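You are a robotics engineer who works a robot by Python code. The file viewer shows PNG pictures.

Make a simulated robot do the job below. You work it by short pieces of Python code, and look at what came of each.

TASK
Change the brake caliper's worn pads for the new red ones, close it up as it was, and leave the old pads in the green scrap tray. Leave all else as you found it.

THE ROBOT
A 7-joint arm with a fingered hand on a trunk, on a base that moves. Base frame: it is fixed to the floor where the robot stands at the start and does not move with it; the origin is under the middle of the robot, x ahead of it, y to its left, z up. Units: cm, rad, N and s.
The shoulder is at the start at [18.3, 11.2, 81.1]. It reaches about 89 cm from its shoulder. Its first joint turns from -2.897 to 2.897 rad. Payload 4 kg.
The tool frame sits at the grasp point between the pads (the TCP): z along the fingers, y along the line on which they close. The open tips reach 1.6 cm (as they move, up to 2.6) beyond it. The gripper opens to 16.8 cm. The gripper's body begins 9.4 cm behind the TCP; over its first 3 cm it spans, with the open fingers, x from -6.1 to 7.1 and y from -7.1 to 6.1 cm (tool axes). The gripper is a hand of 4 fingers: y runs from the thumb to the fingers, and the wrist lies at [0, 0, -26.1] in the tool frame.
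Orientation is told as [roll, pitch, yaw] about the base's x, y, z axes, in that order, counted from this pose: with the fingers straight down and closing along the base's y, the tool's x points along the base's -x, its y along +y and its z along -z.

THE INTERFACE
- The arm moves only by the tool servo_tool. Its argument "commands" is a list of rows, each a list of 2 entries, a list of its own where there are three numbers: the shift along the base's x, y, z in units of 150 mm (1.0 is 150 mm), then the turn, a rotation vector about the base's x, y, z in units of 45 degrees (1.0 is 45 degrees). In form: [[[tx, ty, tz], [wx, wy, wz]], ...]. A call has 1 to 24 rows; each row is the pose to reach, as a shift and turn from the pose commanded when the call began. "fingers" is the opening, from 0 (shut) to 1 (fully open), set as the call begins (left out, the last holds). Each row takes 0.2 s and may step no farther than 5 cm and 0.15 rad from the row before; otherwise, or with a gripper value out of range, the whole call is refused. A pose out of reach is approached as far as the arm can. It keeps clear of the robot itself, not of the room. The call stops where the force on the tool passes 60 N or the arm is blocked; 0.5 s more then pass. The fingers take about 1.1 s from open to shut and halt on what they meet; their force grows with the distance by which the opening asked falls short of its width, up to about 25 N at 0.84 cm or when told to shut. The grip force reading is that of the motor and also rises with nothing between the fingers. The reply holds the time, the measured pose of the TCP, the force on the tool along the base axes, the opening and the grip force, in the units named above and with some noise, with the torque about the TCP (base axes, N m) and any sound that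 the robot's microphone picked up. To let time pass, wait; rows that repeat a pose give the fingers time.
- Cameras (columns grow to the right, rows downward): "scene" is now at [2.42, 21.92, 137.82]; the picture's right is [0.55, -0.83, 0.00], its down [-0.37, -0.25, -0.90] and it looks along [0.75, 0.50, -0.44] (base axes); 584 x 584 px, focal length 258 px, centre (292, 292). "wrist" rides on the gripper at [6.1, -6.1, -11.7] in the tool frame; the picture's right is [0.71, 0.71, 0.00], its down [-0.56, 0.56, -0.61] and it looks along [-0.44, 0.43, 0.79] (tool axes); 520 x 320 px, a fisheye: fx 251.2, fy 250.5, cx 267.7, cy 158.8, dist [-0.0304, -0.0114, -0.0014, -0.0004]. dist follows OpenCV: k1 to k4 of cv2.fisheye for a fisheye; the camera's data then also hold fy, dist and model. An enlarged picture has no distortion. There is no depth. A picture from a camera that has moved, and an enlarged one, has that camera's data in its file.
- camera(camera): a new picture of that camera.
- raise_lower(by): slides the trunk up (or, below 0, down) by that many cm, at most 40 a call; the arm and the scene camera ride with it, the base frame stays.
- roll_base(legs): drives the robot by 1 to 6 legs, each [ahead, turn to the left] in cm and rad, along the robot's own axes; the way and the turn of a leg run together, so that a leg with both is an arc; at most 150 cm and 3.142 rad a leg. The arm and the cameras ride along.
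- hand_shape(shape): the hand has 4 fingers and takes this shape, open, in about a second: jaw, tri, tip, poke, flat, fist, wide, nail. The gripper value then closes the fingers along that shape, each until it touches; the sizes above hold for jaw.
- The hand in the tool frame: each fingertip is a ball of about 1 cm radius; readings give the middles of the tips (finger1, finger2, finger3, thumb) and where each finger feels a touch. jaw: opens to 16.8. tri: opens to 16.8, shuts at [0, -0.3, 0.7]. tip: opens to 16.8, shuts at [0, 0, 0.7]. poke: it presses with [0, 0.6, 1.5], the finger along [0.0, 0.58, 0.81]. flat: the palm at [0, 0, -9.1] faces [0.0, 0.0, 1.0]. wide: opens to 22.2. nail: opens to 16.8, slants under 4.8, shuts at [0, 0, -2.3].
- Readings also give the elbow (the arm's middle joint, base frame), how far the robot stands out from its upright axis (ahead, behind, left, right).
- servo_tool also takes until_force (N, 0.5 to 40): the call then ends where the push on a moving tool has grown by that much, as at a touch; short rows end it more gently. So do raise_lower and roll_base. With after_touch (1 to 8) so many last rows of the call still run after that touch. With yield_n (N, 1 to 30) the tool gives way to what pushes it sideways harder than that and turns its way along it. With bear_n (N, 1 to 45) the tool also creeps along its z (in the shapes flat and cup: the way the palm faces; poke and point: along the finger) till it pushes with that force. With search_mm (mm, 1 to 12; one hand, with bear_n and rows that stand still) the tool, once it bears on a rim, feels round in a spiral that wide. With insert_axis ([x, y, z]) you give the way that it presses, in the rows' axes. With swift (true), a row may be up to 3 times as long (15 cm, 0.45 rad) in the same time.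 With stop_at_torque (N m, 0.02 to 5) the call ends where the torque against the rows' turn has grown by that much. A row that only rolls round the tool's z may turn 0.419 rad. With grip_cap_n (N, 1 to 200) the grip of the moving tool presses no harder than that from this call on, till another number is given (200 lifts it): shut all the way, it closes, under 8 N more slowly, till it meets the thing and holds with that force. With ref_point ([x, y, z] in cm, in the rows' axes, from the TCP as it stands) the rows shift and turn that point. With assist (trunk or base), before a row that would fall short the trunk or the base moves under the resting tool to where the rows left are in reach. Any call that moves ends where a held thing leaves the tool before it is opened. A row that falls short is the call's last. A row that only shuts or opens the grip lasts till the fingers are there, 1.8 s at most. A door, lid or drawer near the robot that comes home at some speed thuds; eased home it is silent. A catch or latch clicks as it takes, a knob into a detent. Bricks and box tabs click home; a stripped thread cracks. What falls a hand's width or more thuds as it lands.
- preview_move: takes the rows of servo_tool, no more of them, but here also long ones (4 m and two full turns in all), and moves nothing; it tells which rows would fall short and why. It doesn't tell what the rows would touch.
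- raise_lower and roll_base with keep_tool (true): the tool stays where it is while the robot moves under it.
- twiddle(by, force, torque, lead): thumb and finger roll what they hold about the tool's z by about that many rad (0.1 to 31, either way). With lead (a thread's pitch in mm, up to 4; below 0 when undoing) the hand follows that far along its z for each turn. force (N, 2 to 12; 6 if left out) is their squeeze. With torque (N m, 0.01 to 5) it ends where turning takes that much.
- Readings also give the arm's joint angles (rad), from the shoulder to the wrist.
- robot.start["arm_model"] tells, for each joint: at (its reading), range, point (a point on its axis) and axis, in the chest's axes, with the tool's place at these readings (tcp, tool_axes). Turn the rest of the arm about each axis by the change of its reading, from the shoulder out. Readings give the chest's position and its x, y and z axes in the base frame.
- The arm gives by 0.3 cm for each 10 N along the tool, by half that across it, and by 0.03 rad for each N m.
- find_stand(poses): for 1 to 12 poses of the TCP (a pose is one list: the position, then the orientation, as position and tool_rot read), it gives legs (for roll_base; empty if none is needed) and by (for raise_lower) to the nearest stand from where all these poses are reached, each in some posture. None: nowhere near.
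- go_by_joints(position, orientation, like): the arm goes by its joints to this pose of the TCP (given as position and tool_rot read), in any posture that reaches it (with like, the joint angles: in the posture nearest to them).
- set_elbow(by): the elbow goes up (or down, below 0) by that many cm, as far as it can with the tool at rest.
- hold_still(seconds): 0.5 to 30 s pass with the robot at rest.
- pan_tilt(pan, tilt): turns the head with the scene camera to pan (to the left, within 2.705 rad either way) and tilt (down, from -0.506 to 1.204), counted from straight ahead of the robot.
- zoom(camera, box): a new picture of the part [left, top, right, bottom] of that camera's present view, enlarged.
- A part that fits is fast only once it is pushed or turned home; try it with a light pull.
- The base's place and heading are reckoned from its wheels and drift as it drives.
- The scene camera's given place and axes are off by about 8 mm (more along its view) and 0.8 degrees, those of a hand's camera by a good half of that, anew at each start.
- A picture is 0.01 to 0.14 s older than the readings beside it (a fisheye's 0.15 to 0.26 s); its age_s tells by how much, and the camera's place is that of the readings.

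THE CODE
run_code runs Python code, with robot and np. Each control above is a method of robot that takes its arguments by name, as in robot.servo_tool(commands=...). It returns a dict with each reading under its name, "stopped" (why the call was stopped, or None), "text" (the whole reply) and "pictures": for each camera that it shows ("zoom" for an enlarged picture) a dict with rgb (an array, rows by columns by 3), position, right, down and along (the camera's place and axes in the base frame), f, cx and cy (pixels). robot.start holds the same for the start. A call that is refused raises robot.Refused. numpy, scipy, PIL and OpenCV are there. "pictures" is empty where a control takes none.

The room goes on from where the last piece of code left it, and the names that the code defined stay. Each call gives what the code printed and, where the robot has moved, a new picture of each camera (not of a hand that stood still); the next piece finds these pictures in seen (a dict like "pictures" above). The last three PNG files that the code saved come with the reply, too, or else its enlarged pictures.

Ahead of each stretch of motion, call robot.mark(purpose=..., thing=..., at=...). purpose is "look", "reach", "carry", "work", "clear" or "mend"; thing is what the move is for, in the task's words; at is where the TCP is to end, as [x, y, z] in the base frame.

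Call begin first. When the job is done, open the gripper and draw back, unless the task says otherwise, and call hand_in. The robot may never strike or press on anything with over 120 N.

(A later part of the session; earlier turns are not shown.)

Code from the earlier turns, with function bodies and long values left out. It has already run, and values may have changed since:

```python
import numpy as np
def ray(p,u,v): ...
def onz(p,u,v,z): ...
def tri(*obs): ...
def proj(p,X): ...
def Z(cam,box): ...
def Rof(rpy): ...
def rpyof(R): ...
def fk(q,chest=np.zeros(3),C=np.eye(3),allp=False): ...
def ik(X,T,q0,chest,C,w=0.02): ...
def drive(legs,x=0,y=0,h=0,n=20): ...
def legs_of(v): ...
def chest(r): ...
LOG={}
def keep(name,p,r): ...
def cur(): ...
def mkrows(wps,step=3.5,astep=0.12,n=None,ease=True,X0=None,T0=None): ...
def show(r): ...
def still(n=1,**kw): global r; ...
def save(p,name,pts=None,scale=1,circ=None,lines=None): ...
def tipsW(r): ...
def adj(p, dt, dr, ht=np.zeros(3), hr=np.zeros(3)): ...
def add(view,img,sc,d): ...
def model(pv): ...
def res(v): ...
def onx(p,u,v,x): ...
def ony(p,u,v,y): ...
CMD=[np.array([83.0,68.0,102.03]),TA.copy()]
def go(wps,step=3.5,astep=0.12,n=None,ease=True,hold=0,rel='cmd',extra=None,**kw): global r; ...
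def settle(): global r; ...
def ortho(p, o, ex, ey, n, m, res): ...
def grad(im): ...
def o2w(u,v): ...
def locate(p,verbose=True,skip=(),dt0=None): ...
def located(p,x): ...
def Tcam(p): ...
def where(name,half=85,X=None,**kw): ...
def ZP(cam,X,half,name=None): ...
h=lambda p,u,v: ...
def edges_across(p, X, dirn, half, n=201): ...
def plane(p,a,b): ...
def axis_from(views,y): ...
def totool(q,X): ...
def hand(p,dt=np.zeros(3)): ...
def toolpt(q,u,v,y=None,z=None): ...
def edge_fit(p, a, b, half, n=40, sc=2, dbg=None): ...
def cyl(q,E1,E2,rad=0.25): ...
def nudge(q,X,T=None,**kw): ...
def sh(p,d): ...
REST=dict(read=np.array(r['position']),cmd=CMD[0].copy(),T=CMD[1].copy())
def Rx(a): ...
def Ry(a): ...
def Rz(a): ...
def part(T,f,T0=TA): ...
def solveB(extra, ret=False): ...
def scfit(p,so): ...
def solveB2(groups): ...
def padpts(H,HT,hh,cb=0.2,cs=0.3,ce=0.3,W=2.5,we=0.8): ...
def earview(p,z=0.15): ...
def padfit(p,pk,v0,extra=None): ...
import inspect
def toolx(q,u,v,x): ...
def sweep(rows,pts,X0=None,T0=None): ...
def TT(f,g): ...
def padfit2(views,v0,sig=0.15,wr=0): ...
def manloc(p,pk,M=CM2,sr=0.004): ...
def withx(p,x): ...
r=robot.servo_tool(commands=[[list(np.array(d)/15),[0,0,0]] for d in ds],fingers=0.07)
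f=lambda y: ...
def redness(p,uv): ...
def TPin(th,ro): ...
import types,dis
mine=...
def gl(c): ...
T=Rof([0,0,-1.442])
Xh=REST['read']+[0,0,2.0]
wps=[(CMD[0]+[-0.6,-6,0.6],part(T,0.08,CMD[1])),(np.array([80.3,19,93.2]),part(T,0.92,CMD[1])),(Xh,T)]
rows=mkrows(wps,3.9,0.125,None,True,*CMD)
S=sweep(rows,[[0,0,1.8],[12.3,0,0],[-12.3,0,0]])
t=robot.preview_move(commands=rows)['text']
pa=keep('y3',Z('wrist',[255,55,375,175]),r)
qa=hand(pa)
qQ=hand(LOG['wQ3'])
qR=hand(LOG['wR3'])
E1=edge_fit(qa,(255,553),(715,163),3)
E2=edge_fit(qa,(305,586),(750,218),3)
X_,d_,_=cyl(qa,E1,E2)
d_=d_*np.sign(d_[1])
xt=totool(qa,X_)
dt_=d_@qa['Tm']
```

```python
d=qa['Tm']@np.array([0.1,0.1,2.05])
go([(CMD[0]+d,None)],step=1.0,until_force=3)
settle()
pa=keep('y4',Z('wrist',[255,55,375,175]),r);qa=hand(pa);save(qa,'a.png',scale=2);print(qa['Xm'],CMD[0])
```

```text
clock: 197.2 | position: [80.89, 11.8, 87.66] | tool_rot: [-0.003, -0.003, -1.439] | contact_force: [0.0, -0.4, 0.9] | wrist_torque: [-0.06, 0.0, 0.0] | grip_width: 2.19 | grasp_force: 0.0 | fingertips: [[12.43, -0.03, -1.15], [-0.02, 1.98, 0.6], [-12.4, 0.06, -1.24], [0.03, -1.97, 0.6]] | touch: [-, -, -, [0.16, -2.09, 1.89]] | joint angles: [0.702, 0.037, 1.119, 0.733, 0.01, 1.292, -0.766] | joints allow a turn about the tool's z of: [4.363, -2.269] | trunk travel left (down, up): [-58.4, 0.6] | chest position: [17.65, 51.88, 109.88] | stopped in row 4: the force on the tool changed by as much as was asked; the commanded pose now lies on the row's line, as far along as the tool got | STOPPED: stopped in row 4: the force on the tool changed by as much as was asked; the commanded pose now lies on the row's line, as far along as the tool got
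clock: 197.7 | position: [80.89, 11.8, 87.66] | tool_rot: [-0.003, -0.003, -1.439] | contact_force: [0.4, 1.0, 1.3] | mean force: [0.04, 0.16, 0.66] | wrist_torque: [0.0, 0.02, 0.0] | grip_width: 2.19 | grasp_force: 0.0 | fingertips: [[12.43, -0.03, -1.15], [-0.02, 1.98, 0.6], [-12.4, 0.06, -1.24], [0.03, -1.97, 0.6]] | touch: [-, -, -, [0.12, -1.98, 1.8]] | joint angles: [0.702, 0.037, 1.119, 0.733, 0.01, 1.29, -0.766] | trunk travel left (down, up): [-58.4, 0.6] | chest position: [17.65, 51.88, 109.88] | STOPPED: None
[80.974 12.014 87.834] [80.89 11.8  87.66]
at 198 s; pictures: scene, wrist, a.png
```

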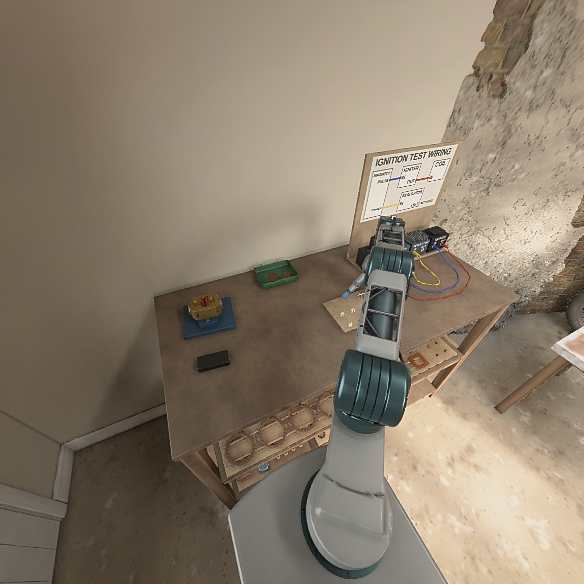

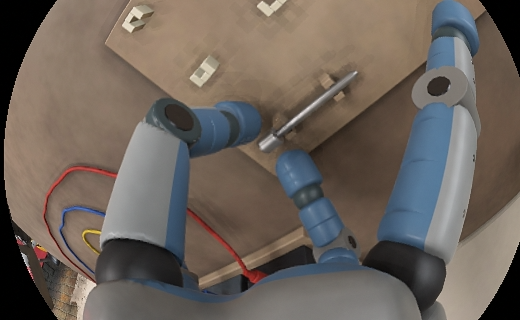

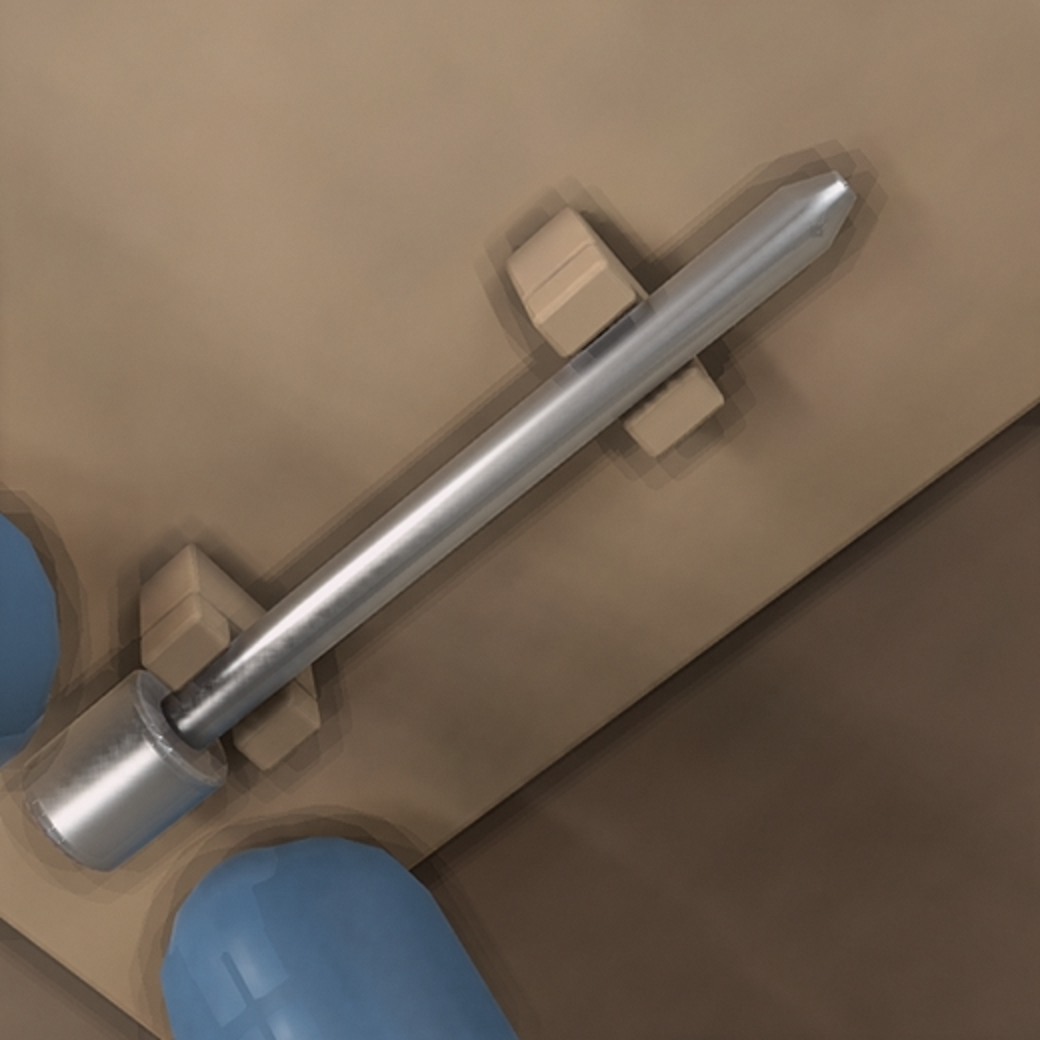

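```python
def pinfit(q,e1,e2,J,Tp):
    E1=edge_fit(q,*e1,4);E2=edge_fit(q,*e2,4)
    X_,d_,_=cyl(q,E1,E2);dt_=d_@q['Tm'];dt_*=np.sign(dt_[0]);xt=totool(q,X_);xt=xt-dt_*xt[0]/dt_[0]
    out=[]
    for uv in (J,Tp):
        o,dd=ray(q,uv[0]/2,uv[1]/2);ot=totool(q,o);dd=dd@q['Tm'];s=np.linalg.lstsq(np.c_[dt_,-dd],ot-xt,rcond=None)[0];out.append(xt+dt_*s[0])
    print('axis at x=0',xt.round(3),'dir',dt_.round(3),'junction',out[0].round(2),'tip',out[1].round(2),'L',np.linalg.norm(out[0]-out[1]).round(2),'res',round(E1[2],2),round(E2[2],2));return xt,dt_,out[0],out[1]
pinfit(qa,((270,610),(770,197)),((310,664),(810,261)),(184,720),(845,180))
pinfit(qQ,((310,648),(790,248)),((345,707),(835,314)),(216,776),(866,234))
pinfit(hand(LOG['y3']),((255,553),(715,163)),((305,586),(750,218)),(199,637),(782,146))
for z in (0.7,0.8,0.9): 
    a=toolpt(qa,184,720,z=z);b=toolpt(qa,845,180,z=z);print(z,a.round(2),b.round(2),np.linalg.norm(a-b).round(3))
```

```text
axis at x=0 [ 0.    -0.277  0.772] dir [1.    0.007 0.002] junction [ 1.   -0.27  0.77] tip [ 6.74 -0.23  0.78] L 5.74 res 0.03 0.04
axis at x=0 [0.    0.071 0.519] dir [ 1.    -0.013 -0.008] junction [0.95 0.06 0.51] tip [ 6.64 -0.02  0.47] L 5.68 res 0.05 0.03
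axis at x=0 [0.    0.131 2.776] dir [ 1.     0.004 -0.007] junction [0.86 0.13 2.77] tip [6.65 0.16 2.73] L 5.79 res 0.11 0.04
0.7 [ 1.04 -0.33  0.7 ] [ 6.73 -0.3   0.7 ] 5.696
0.8 [ 1.   -0.28  0.8 ] [ 6.74 -0.25  0.8 ] 5.742
0.9 [ 0.96 -0.23  0.9 ] [ 6.74 -0.2   0.9 ] 5.789
at 198 s; pictures: none, as the robot has not moved
```

```python
d=qa['Tm']@np.array([0.24,-0.29,-0.03])
go([(CMD[0]+d,None)],n=2,hold=1,fingers=0.09)
settle()
pa=keep('y5',Z('wrist',[255,55,375,175]),r);qa=hand(pa);save(qa,'a.png',scale=2);print(qa['Xm'],CMD[0])
```

```text
clock: 198.8 | position: [80.6, 12.1, 87.7] | tool_rot: [-0.003, -0.003, -1.439] | contact_force: [0.5, -0.5, 0.6] | wrist_torque: [0.03, -0.03, 0.02] | grip_width: 1.74 | grasp_force: 5.8 | fingertips: [[11.76, 0.0, -0.75], [-0.02, 1.24, 0.29], [-11.68, 0.0, -0.66], [0.02, -1.53, 0.52]] | joint angles: [0.698, 0.04, 1.087, 0.785, 0.007, 1.267, -0.766] | joints allow a turn about the tool's z of: [3.84, -2.269] | trunk travel left (down, up): [-58.4, 0.6] | chest position: [17.66, 51.88, 109.88] | STOPPED: None
clock: 199.3 | position: [80.61, 12.09, 87.71] | tool_rot: [-0.003, -0.003, -1.439] | contact_force: [0.2, 0.6, 0.1] | mean force: [-0.01, -0.08, 0.56] | wrist_torque: [0.01, 0.03, 0.04] | grip_width: 1.58 | grasp_force: 3.2 | fingertips: [[10.79, -0.01, -0.08], [0.05, 1.14, 0.44], [-10.71, 0.09, -0.02], [0.0, -1.38, 0.58]] | touch: [-, [0.18, 0.39, 0.8], -, -] | joint angles: [0.698, 0.04, 1.087, 0.785, 0.009, 1.267, -0.766] | trunk travel left (down, up): [-58.4, 0.6] | chest position: [17.66, 51.88, 109.88] | STOPPED: None
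[80.639 12.233 88.034] [80.571 12.    87.69 ]
at 199 s; pictures: scene, wrist, a.png
```

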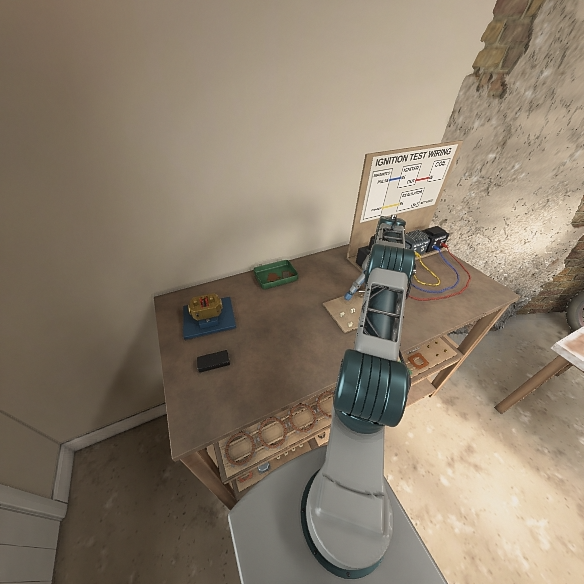

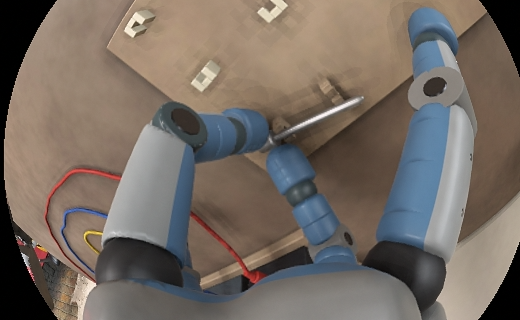

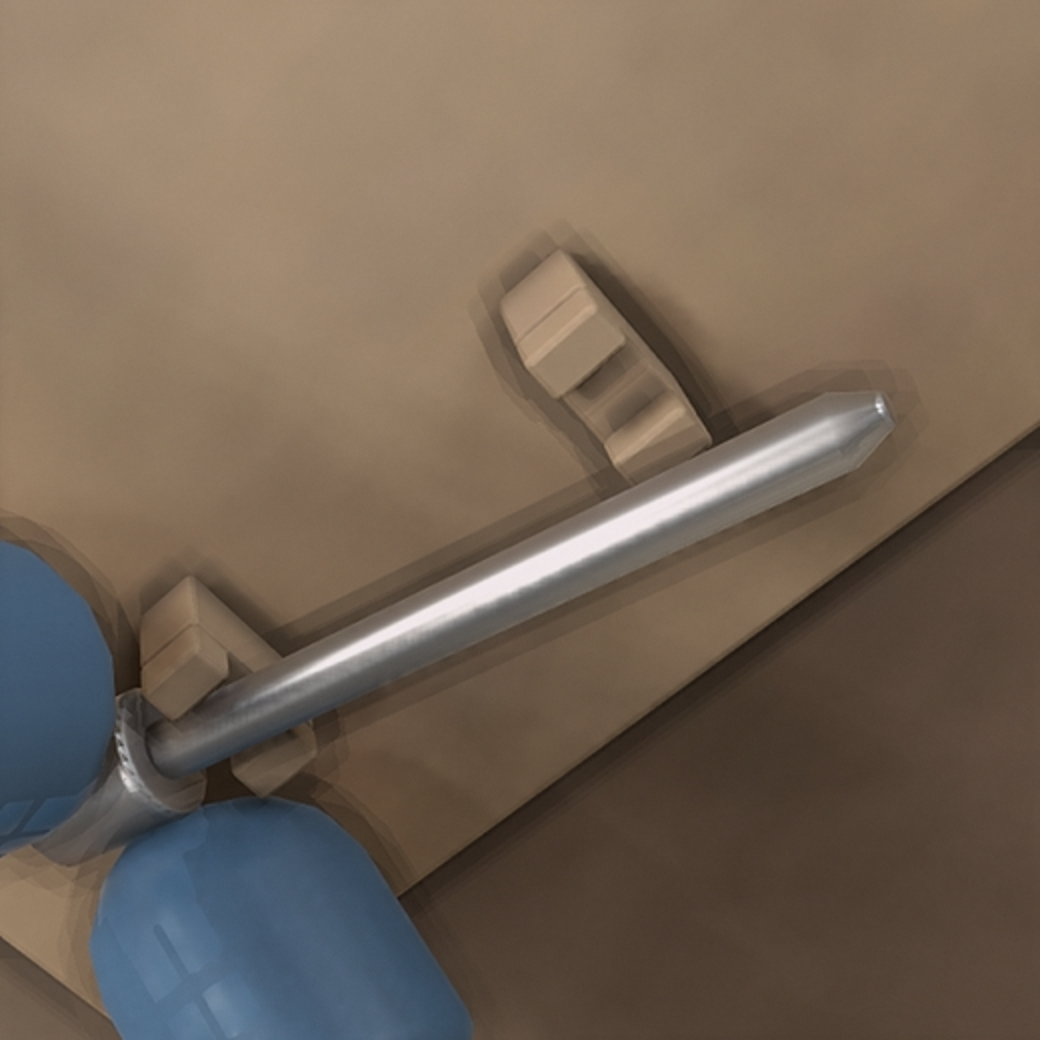

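```python
print(r['text'])
xt,dt_,J_,Tp_=pinfit(qa,((300,651),(800,402)),((330,707),(830,480)),(165,752),(888,408))
for z in (0.8,1.0,1.2): print(z,toolpt(qa,165,752,z=z).round(2))
pb=keep('y6',Z('wrist',[245,115,305,175]),r);save(pb,'b.png',scale=2)
ps=ZP('scene',np.array([80.5,15,87]),24);save(ps,'c.png',scale=2)
```

```text
clock: 199.3
position: [80.61, 12.09, 87.71]
tool_rot: [-0.003, -0.003, -1.439]
contact_force: [0.2, 0.6, 0.1]
mean force: [-0.01, -0.08, 0.56]
wrist_torque: [0.01, 0.03, 0.04]
grip_width: 1.58
grasp_force: 3.2
shape: tip
fingertips: [[10.79, -0.01, -0.08], [0.05, 1.14, 0.44], [-10.71, 0.09, -0.02], [0.0, -1.38, 0.58]]
touch: [-, [0.18, 0.39, 0.8], -, -]
joint angles: [0.698, 0.04, 1.087, 0.785, 0.009, 1.267, -0.766]
elbow: [57.59, 29.18, 119.24]
trunk travel left (down, up): [-58.4, 0.6]
robot x, y, heading: [17.92, 52.17, 0.114]
stands out: [64.6, 25.5, 26.7, 58.7]
chest position: [17.66, 51.88, 109.88]
chest axes: [[0.9937, 0.1122, -0.0001], [-0.1122, 0.9937, 0.0001], [0.0001, -0.0001, 1.0]]
head pan, tilt: [-0.419, 0.75]
axis at x=0 [ 0.    -0.118  1.212] dir [ 0.953  0.084 -0.29 ] junction [ 0.59 -0.07  1.03] tip [ 6.12  0.42 -0.65] L 5.79 res 0.04 0.06
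0.8 [ 0.69 -0.17  0.8 ]
1.0 [ 0.6  -0.08  1.  ]
1.2 [0.52 0.02 1.2 ]
at 199 s; pictures: b.png, c.png
```

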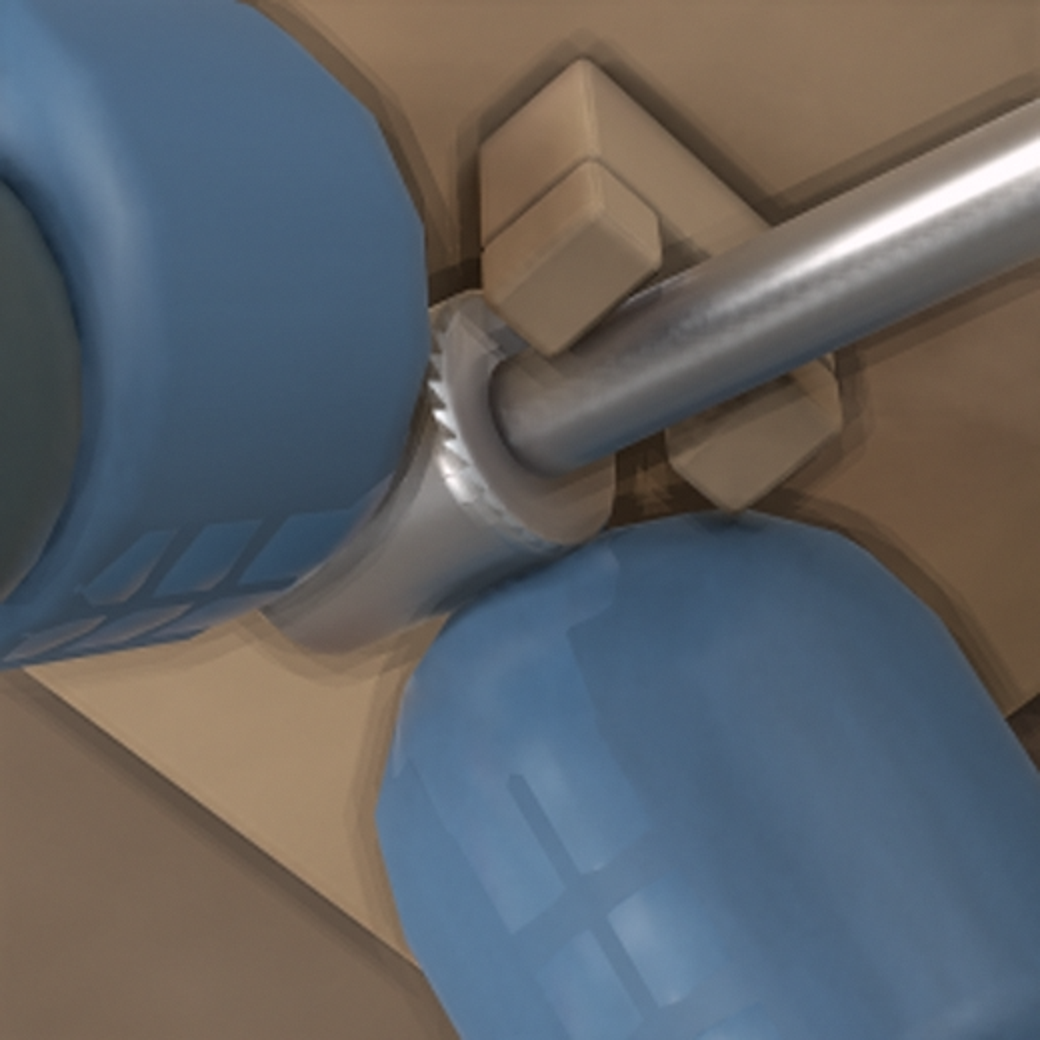

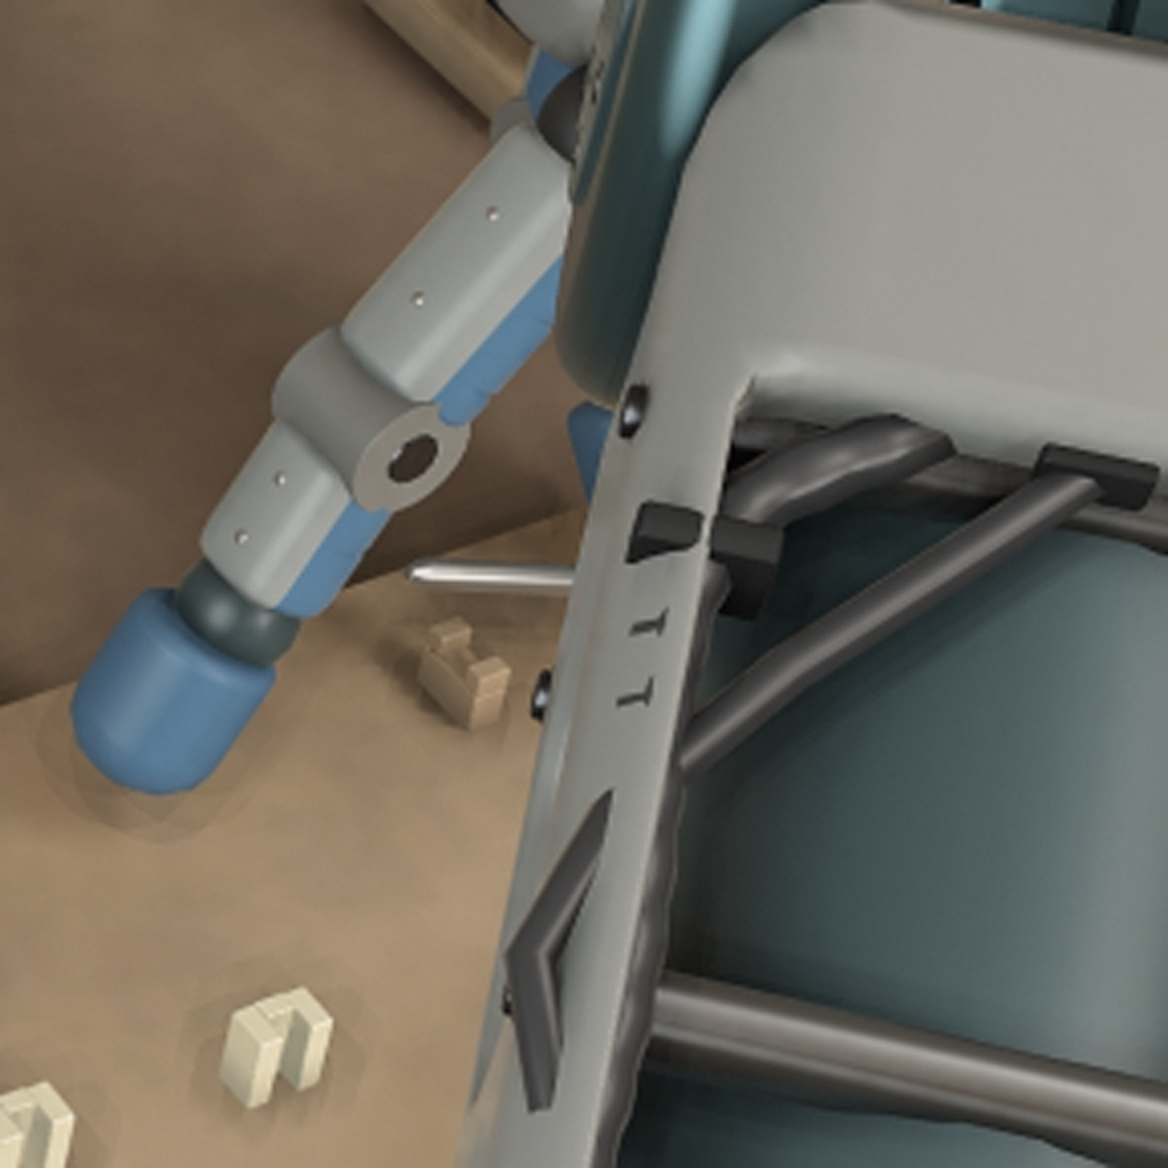

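```python
robot.mark(purpose="mend",thing="retaining pin",at=(CMD[0]+[0.15,0,0.55]).round(2).tolist())
d=qa['Tm']@np.array([0,0.17,0])
go([(CMD[0]+d+[0,0,0.15],None),(CMD[0]+d+[0,0,0.55],None)],n=5,ease=False,hold=1)
settle()
pa=keep('y7',Z('wrist',[255,55,375,175]),r);qa=hand(pa);save(qa,'a.png',scale=2);print(qa['Xm'],CMD[0])
```

```text
clock: 200.6 | position: [80.66, 12.23, 87.93] | tool_rot: [-0.003, -0.003, -1.439] | contact_force: [-0.1, -0.1, 0.0] | wrist_torque: [-0.02, 0.01, -0.01] | grip_width: 1.46 | grasp_force: 0.0 | fingertips: [[12.38, 0.02, -1.31], [0.02, 1.73, 0.67], [-12.32, 0.0, -1.19], [-0.02, -1.67, 0.67]] | joint angles: [0.698, 0.038, 1.093, 0.77, 0.009, 1.278, -0.764] | joints allow a turn about the tool's z of: [4.363, -2.269] | trunk travel left (down, up): [-58.4, 0.6] | chest position: [17.65, 51.88, 109.88] | stopped in row 5: the held thing left the tool; the commanded pose is now the measured one | STOPPED: stopped in row 5: the held thing left the tool; the commanded pose is now the measured one
clock: 201.1 | position: [80.67, 12.23, 87.94] | tool_rot: [-0.003, -0.003, -1.439] | contact_force: [-0.2, -0.5, -0.6] | mean force: [-0.18, -0.1, 0.02] | wrist_torque: [-0.02, -0.02, 0.02] | grip_width: 1.53 | grasp_force: 0.0 | fingertips: [[12.38, 0.02, -1.31], [0.02, 1.73, 0.67], [-12.36, 0.01, -1.19], [-0.02, -1.67, 0.67]] | joint angles: [0.698, 0.038, 1.093, 0.77, 0.009, 1.278, -0.764] | trunk travel left (down, up): [-58.4, 0.6] | chest position: [17.66, 51.88, 109.88] | STOPPED: None
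[80.835 12.199 88.058] [80.66 12.23 87.93]
at 201 s; pictures: scene, wrist, a.png
```

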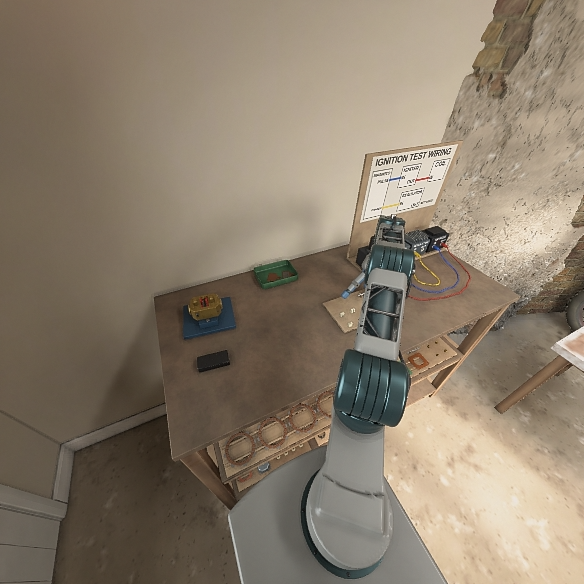

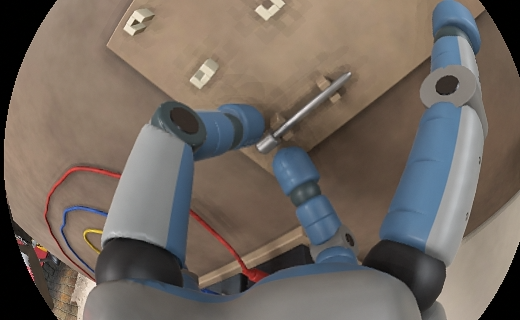

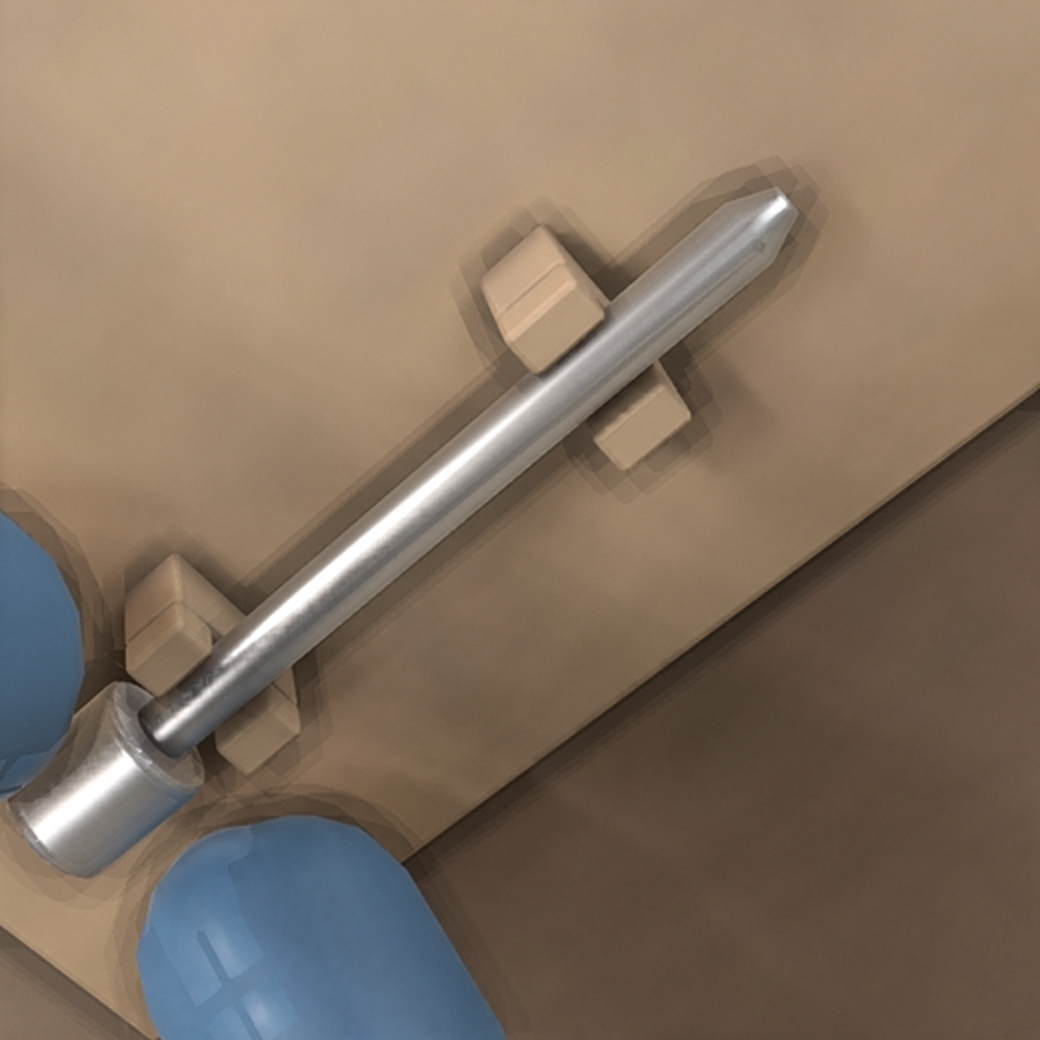

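```python
xt,dt_,J_,Tp_=pinfit(qa,((250,614),(715,213)),((290,668),(760,272)),(160,731),(789,198))
```

```text
axis at x=0 [ 0.    -0.222  0.984] dir [ 1.    -0.013  0.001] junction [ 0.72 -0.23  0.98] tip [ 6.43 -0.31  0.99] L 5.72 res 0.04 0.04
at 201 s; pictures: none, as the robot has not moved
```

```python
robot.mark(purpose="reach",thing="retaining pin",at=[80.45,12.15,87.73])
d=qa['Tm']@np.array([-0.03,-0.22,0.19])
go([(CMD[0]+d,None)],n=2,hold=1)
settle()
pa=keep('y8',Z('wrist',[255,55,375,175]),r);qa=hand(pa);save(qa,'a.png',scale=2);print(qa['Xm'],CMD[0])
```

```text
clock: 201.8 | position: [80.63, 12.06, 87.77] | tool_rot: [-0.003, -0.003, -1.439] | contact_force: [0.0, -0.1, 0.2] | wrist_torque: [0.01, 0.01, -0.02] | grip_width: 1.53 | grasp_force: 0.1 | fingertips: [[12.38, 0.02, -1.31], [0.02, 1.73, 0.67], [-12.36, 0.01, -1.19], [-0.02, -1.67, 0.67]] | joint angles: [0.698, 0.04, 1.086, 0.787, 0.009, 1.269, -0.768] | joints allow a turn about the tool's z of: [4.363, -2.269] | trunk travel left (down, up): [-58.4, 0.6] | chest position: [17.65, 51.88, 109.88] | STOPPED: None
clock: 202.3 | position: [80.63, 12.06, 87.76] | tool_rot: [-0.003, -0.003, -1.439] | contact_force: [0.6, 0.8, -0.1] | mean force: [-0.24, 0.24, 0.4] | wrist_torque: [0.0, 0.0, -0.01] | grip_width: 1.53 | grasp_force: 0.1 | fingertips: [[12.38, 0.02, -1.31], [0.02, 1.73, 0.67], [-12.36, 0.01, -1.19], [-0.02, -1.67, 0.67]] | joint angles: [0.698, 0.04, 1.086, 0.787, 0.009, 1.269, -0.768] | trunk travel left (down, up): [-58.4, 0.6] | chest position: [17.66, 51.88, 109.88] | STOPPED: None
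[80.537 12.077 88.024] [80.446 12.171 87.74 ]
at 202 s; pictures: scene, wrist, a.png
```

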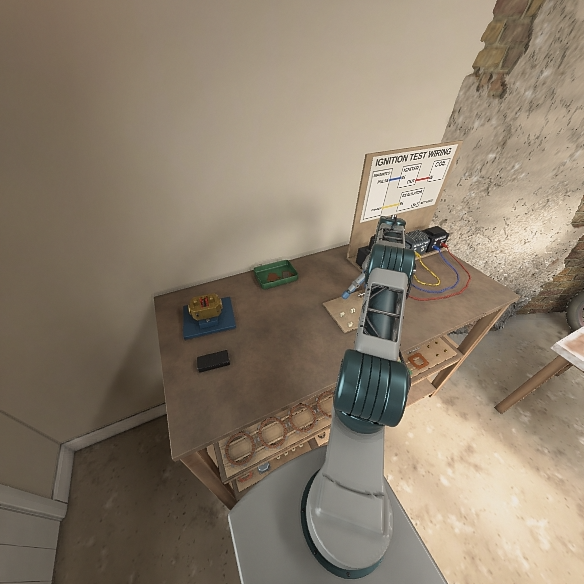

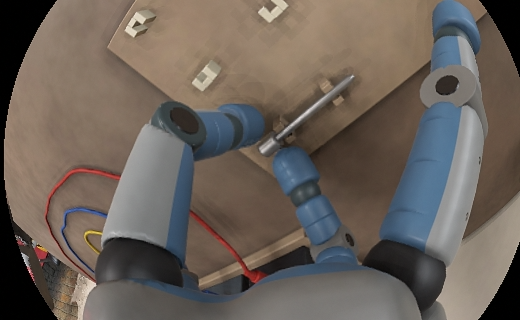

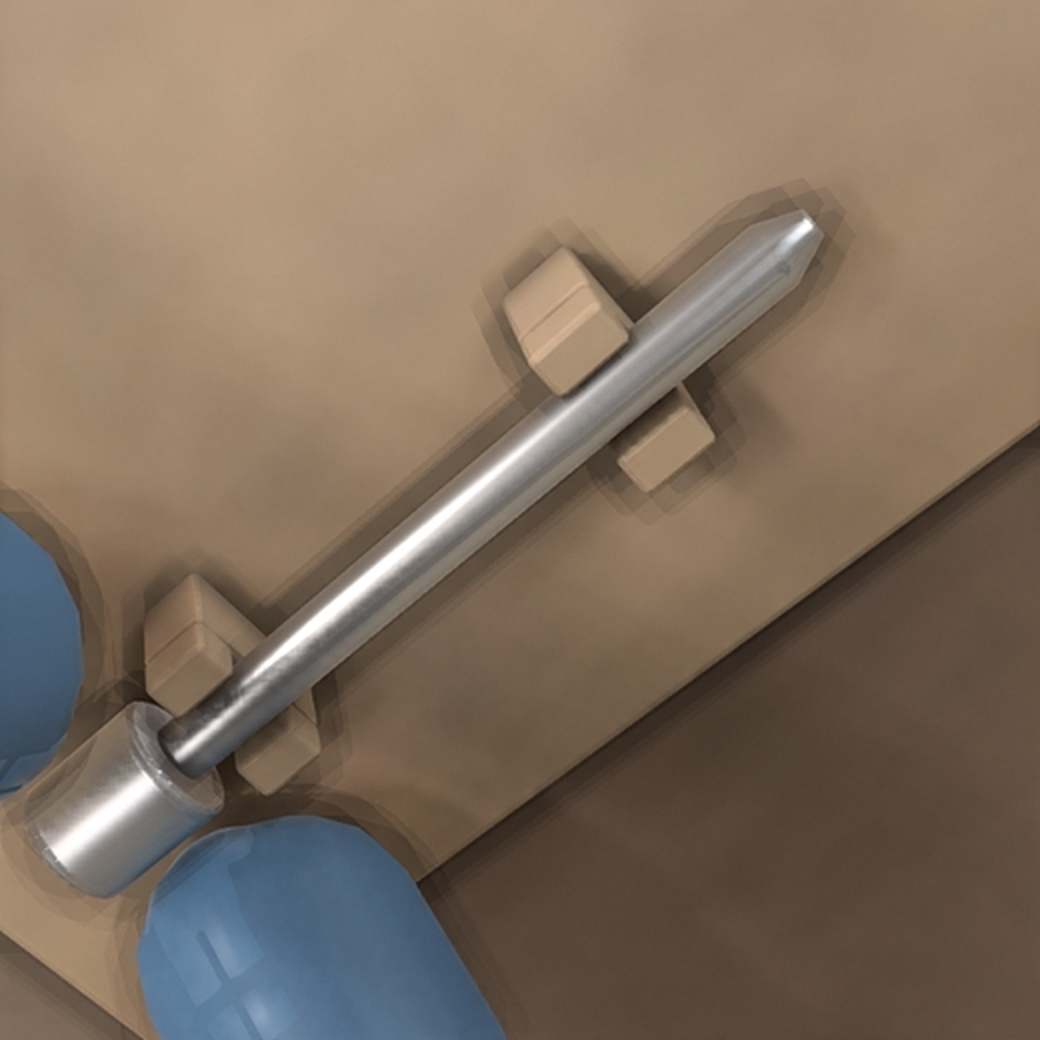

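```python
xt,dt_,J_,Tp_=pinfit(qa,((270,635),(738,235)),((310,690),(783,295)),(181,751),(814,221))
assert abs(xt[1]-0.03)<0.13 and xt[2]<0.95
still(1,fingers=0.0,grip_cap_n=1.2)
settle()
pa=keep('y9',Z('wrist',[255,55,375,175]),r);qa=hand(pa);save(qa,'a.png',scale=2)
```

```text
axis at x=0 [ 0.    -0.033  0.872] dir [ 1.    -0.013  0.002] junction [ 0.75 -0.04  0.87] tip [ 6.46 -0.12  0.88] L 5.71 res 0.04 0.03
clock: 203.4 | position: [80.64, 12.07, 87.76] | tool_rot: [-0.003, -0.003, -1.439] | contact_force: [0.1, -0.7, -0.3] | mean force: [0.13, 0.06, -0.1] | wrist_torque: [0.02, -0.02, -0.01] | grip_width: 0.74 | grasp_force: 1.2 | fingertips: [[12.04, -0.01, -0.95], [-0.01, 1.42, 0.66], [-12.09, 0.07, -1.01], [-0.05, -1.45, 0.7]] | touch: [-, [-0.02, 0.54, 0.89], -, [0.01, -0.48, 0.64]] | joint angles: [0.698, 0.04, 1.086, 0.787, 0.009, 1.269, -0.768] | joints allow a turn about the tool's z of: [4.363, -2.269] | trunk travel left (down, up): [-58.4, 0.6] | chest position: [17.66, 51.88, 109.88] | STOPPED: None
clock: 203.9 | position: [80.64, 12.07, 87.76] | tool_rot: [-0.003, -0.003, -1.439] | contact_force: [0.6, -0.2, 0.2] | mean force: [-0.08, -0.08, 0.08] | wrist_torque: [0.02, 0.02, -0.01] | grip_width: 0.74 | grasp_force: 1.2 | fingertips: [[12.07, -0.05, -0.95], [-0.01, 1.42, 0.66], [-11.99, 0.01, -0.9], [-0.05, -1.45, 0.7]] | touch: [-, [-0.04, 0.49, 0.88], -, [0.05, -0.47, 0.62]] | joint angles: [0.698, 0.04, 1.087, 0.787, 0.009, 1.269, -0.766] | trunk travel left (down, up): [-58.4, 0.6] | chest position: [17.66, 51.88, 109.88] | STOPPED: None
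at 204 s; pictures: scene, wrist, a.png
```

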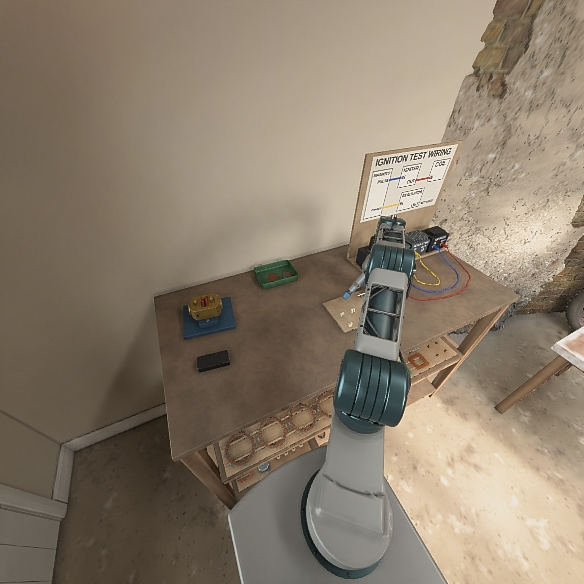

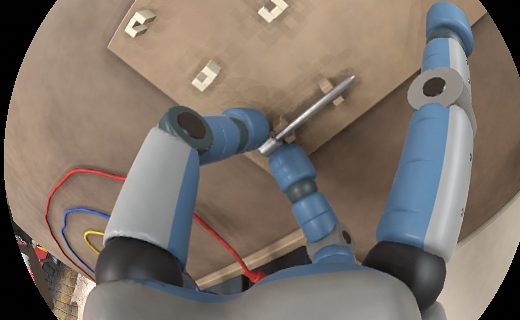

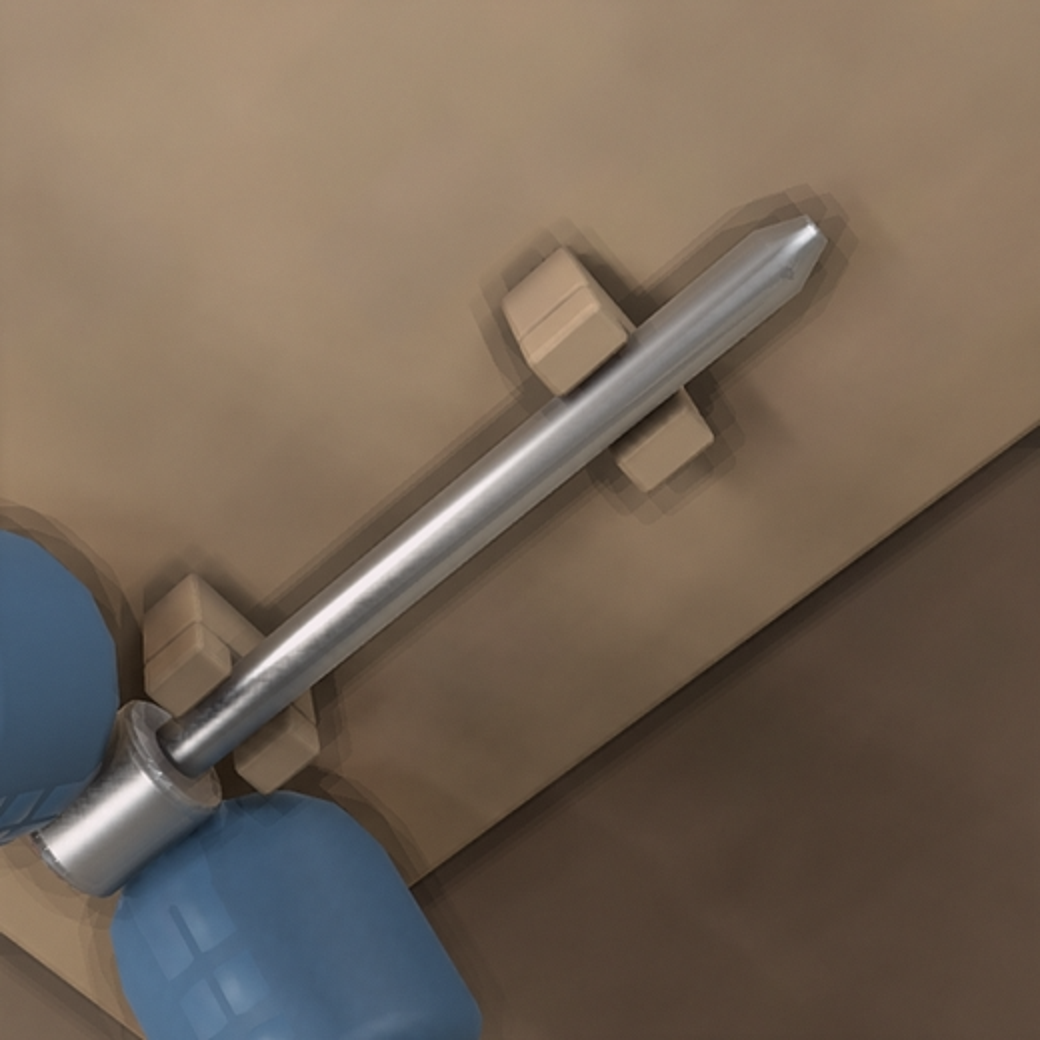

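```python
robot.mark(purpose="carry",thing="retaining pin",at=[86.9,63.0,94.8])
go([(CMD[0]+qa['Tm']@np.array([0.08,0,-1.0]),None)],n=4,hold=1)
settle()
pa=keep('z0',Z('wrist',[255,55,375,175]),r);qa=hand(pa);save(qa,'a.png',scale=2)
```

```text
clock: 205.3 | position: [80.42, 12.18, 88.86] | tool_rot: [-0.003, -0.003, -1.439] | contact_force: [-0.5, 0.6, 0.8] | wrist_torque: [-0.02, 0.0, 0.03] | grip_width: 0.74 | grasp_force: 1.5 | fingertips: [[12.07, -0.05, -0.95], [-0.01, 1.42, 0.66], [-11.92, 0.04, -0.86], [-0.05, -1.45, 0.7]] | touch: [-, [0.02, 0.5, 0.77], -, [0.0, -0.49, 0.86]] | joint angles: [0.698, 0.042, 1.063, 0.798, 0.009, 1.281, -0.768] | joints allow a turn about the tool's z of: [4.363, -2.269] | trunk travel left (down, up): [-58.4, 0.6] | chest position: [17.65, 51.88, 109.88] | STOPPED: None
clock: 205.8 | position: [80.42, 12.17, 88.85] | tool_rot: [-0.003, -0.003, -1.439] | contact_force: [-0.7, -0.3, 0.3] | mean force: [0.14, -0.12, -0.57] | wrist_torque: [-0.01, -0.03, 0.01] | grip_width: 0.74 | grasp_force: 1.0 | fingertips: [[12.07, -0.05, -0.95], [-0.01, 1.42, 0.66], [-11.92, 0.04, -0.86], [-0.05, -1.45, 0.7]] | touch: [-, [-0.08, 0.47, 0.85], -, [0.0, -0.5, 0.78]] | joint angles: [0.698, 0.042, 1.063, 0.796, 0.009, 1.281, -0.768] | trunk travel left (down, up): [-58.4, 0.6] | chest position: [17.66, 51.88, 109.88] | STOPPED: None
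at 206 s; pictures: scene, wrist, a.png
```

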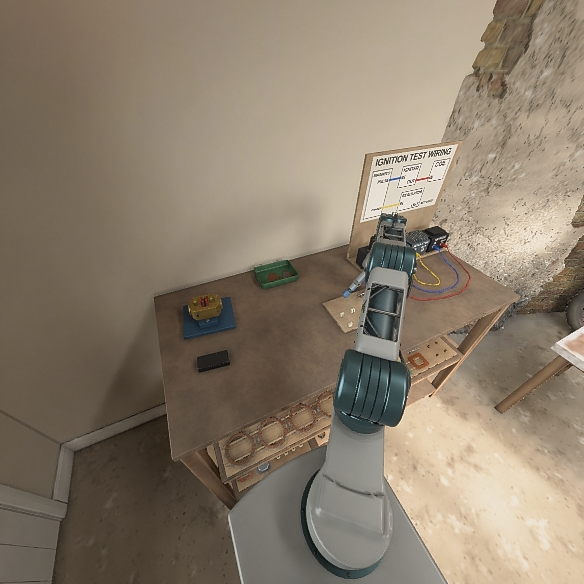

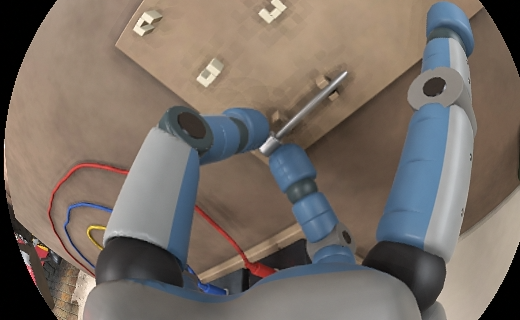

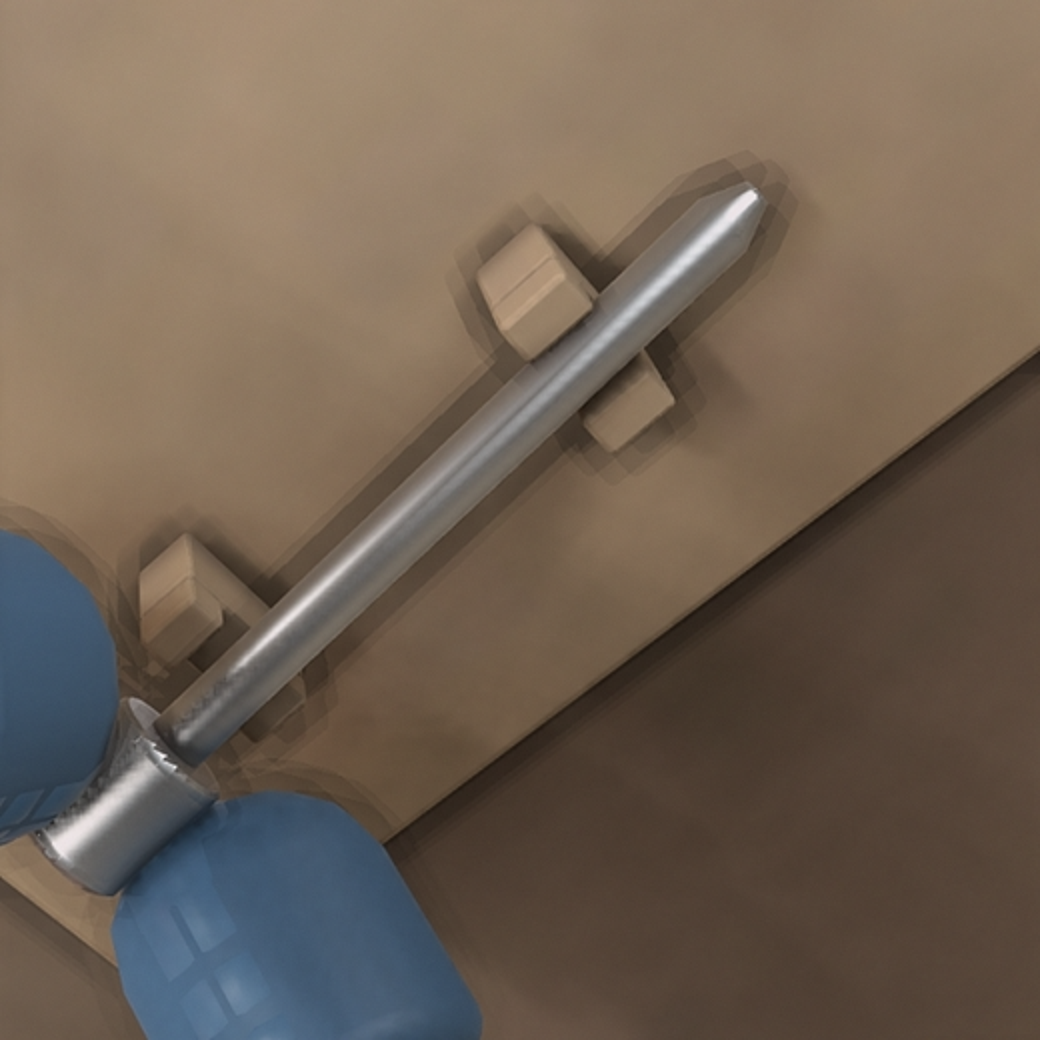

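```python
xt,dt_,J_,Tp_=pinfit(qa,((260,620),(685,216)),((305,668),(728,267)),(178,745),(757,193))
def pinpose(xt,dt_,Tp_,tip,dirw=np.array([0,1.,0])):
    # tool rotation that lays the pin along dirw with the pinch axis level
    a=dt_/np.linalg.norm(dt_);b=np.array([0,1.,0]);b=b-a*(a@b);b/=np.linalg.norm(b);A=np.c_[a,b,np.cross(a,b)]
    bw=np.cross(dirw,[0,0,1.]);bw/=np.linalg.norm(bw);Bw=np.c_[dirw,bw,np.cross(dirw,bw)]
    T=Bw@A.T;return np.array(tip)-T@Tp_,T
Xi,Ti=pinpose(xt,dt_,Tp_,[86.96,69.1,94.5]);print(Xi,rpyof(Ti),'finger1',Xi+Ti@[9.7,0,0.5],'finger3',Xi+Ti@[-9.7,0,0.5])
Xc=Xi-[0.05,0.05,0.2]
wps=[(CMD[0]+[0,0.3,1.5],None),(CMD[0]+[0.3,6,5.0],None),(np.array([85.5,52,97.5]),part(Ti,0.9,CMD[1])),(Xc+[0,-2,1.2],Ti),(Xc,Ti)]
rows=mkrows(wps,3.4,0.12,None,True,*CMD);print(len(rows))
S=sweep(rows,[Tp_,[9.7,0,1.6],[-9.7,0,1.6]]);print(S.round(1).reshape(len(S),-1))
print(robot.preview_move(commands=rows)['text'])
print(ik(Xc,Ti,LOG['wc']['q'],*chest(r)),ik(Xc+[0,5,0],Ti,LOG['wc']['q'],*chest(r)))
```

```text
axis at x=0 [ 0.    -0.066  0.893] dir [0.982 0.015 0.191] junction [ 0.71 -0.06  1.03] tip [6.33 0.03 2.12] L 5.72 res 0.05 0.06
[87.028 62.486 95.376] [ 0.     0.192 -1.556] finger1 [86.887 72.102 96.735] finger3 [87.167 53.06  93.036]
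20
[[79.6 18.9 88.3 79.2 22.3 88.9 81.7  3.  88.9]
 [79.7 20.3 89.8 79.2 23.7 90.3 81.8  4.4 90.3]
 [79.8 22.7 91.  79.3 26.  91.5 81.9  6.8 91.6]
 [80.  25.1 91.7 79.5 28.5 92.3 82.   9.2 92.3]
 [80.2 27.6 92.3 79.7 31.  92.8 82.2 11.7 92.8]
 [80.5 30.3 92.9 80.1 33.7 93.5 82.5 14.4 93.3]
 [80.9 33.2 93.5 80.5 36.6 94.1 82.7 17.3 93.6]
 [81.3 36.3 94.  81.  39.6 94.7 83.  20.3 93.9]
 [81.9 39.4 94.6 81.5 42.7 95.3 83.3 23.5 94.1]
 [82.4 42.6 95.1 82.1 45.9 95.9 83.7 26.7 94.3]
 [83.  45.8 95.5 82.8 49.1 96.4 84.1 29.9 94.4]
 [83.6 49.  95.9 83.4 52.3 96.8 84.5 33.1 94.4]
 [84.2 52.1 96.2 84.  55.4 97.2 84.9 36.2 94.4]
 [84.7 55.1 96.4 84.6 58.4 97.4 85.3 39.2 94.3]
 [85.2 58.  96.5 85.1 61.2 97.6 85.7 42.1 94.3]
 [85.8 60.7 96.5 85.7 63.9 97.6 86.1 44.8 94.1]
 [86.4 63.2 96.2 86.3 66.4 97.4 86.6 47.4 93.8]
 [86.8 65.5 95.9 86.7 68.7 97.  87.  49.7 93.3]
 [86.9 67.5 95.4 86.8 70.7 96.5 87.1 51.6 92.8]
 [86.9 69.  94.3 86.8 72.3 95.5 87.1 53.2 91.8]]
every row is in reach
fingertips at the last pose, as now bent (base frame): [[86.9, 74.0, 98.5], [88.4, 62.5, 94.5], [87.2, 50.5, 93.8], [85.6, 62.4, 94.5]]
(array([-0.051,  0.193,  0.71 ,  1.231, -0.502,  1.164,  0.422]), np.float64(2.2979952373687855e-05)) (array([-0.099,  0.151,  0.734,  1.188, -0.502,  1.164,  0.513]), np.float64(2.382615926697927e-05))
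at 206 s; pictures: scene, wrist
```

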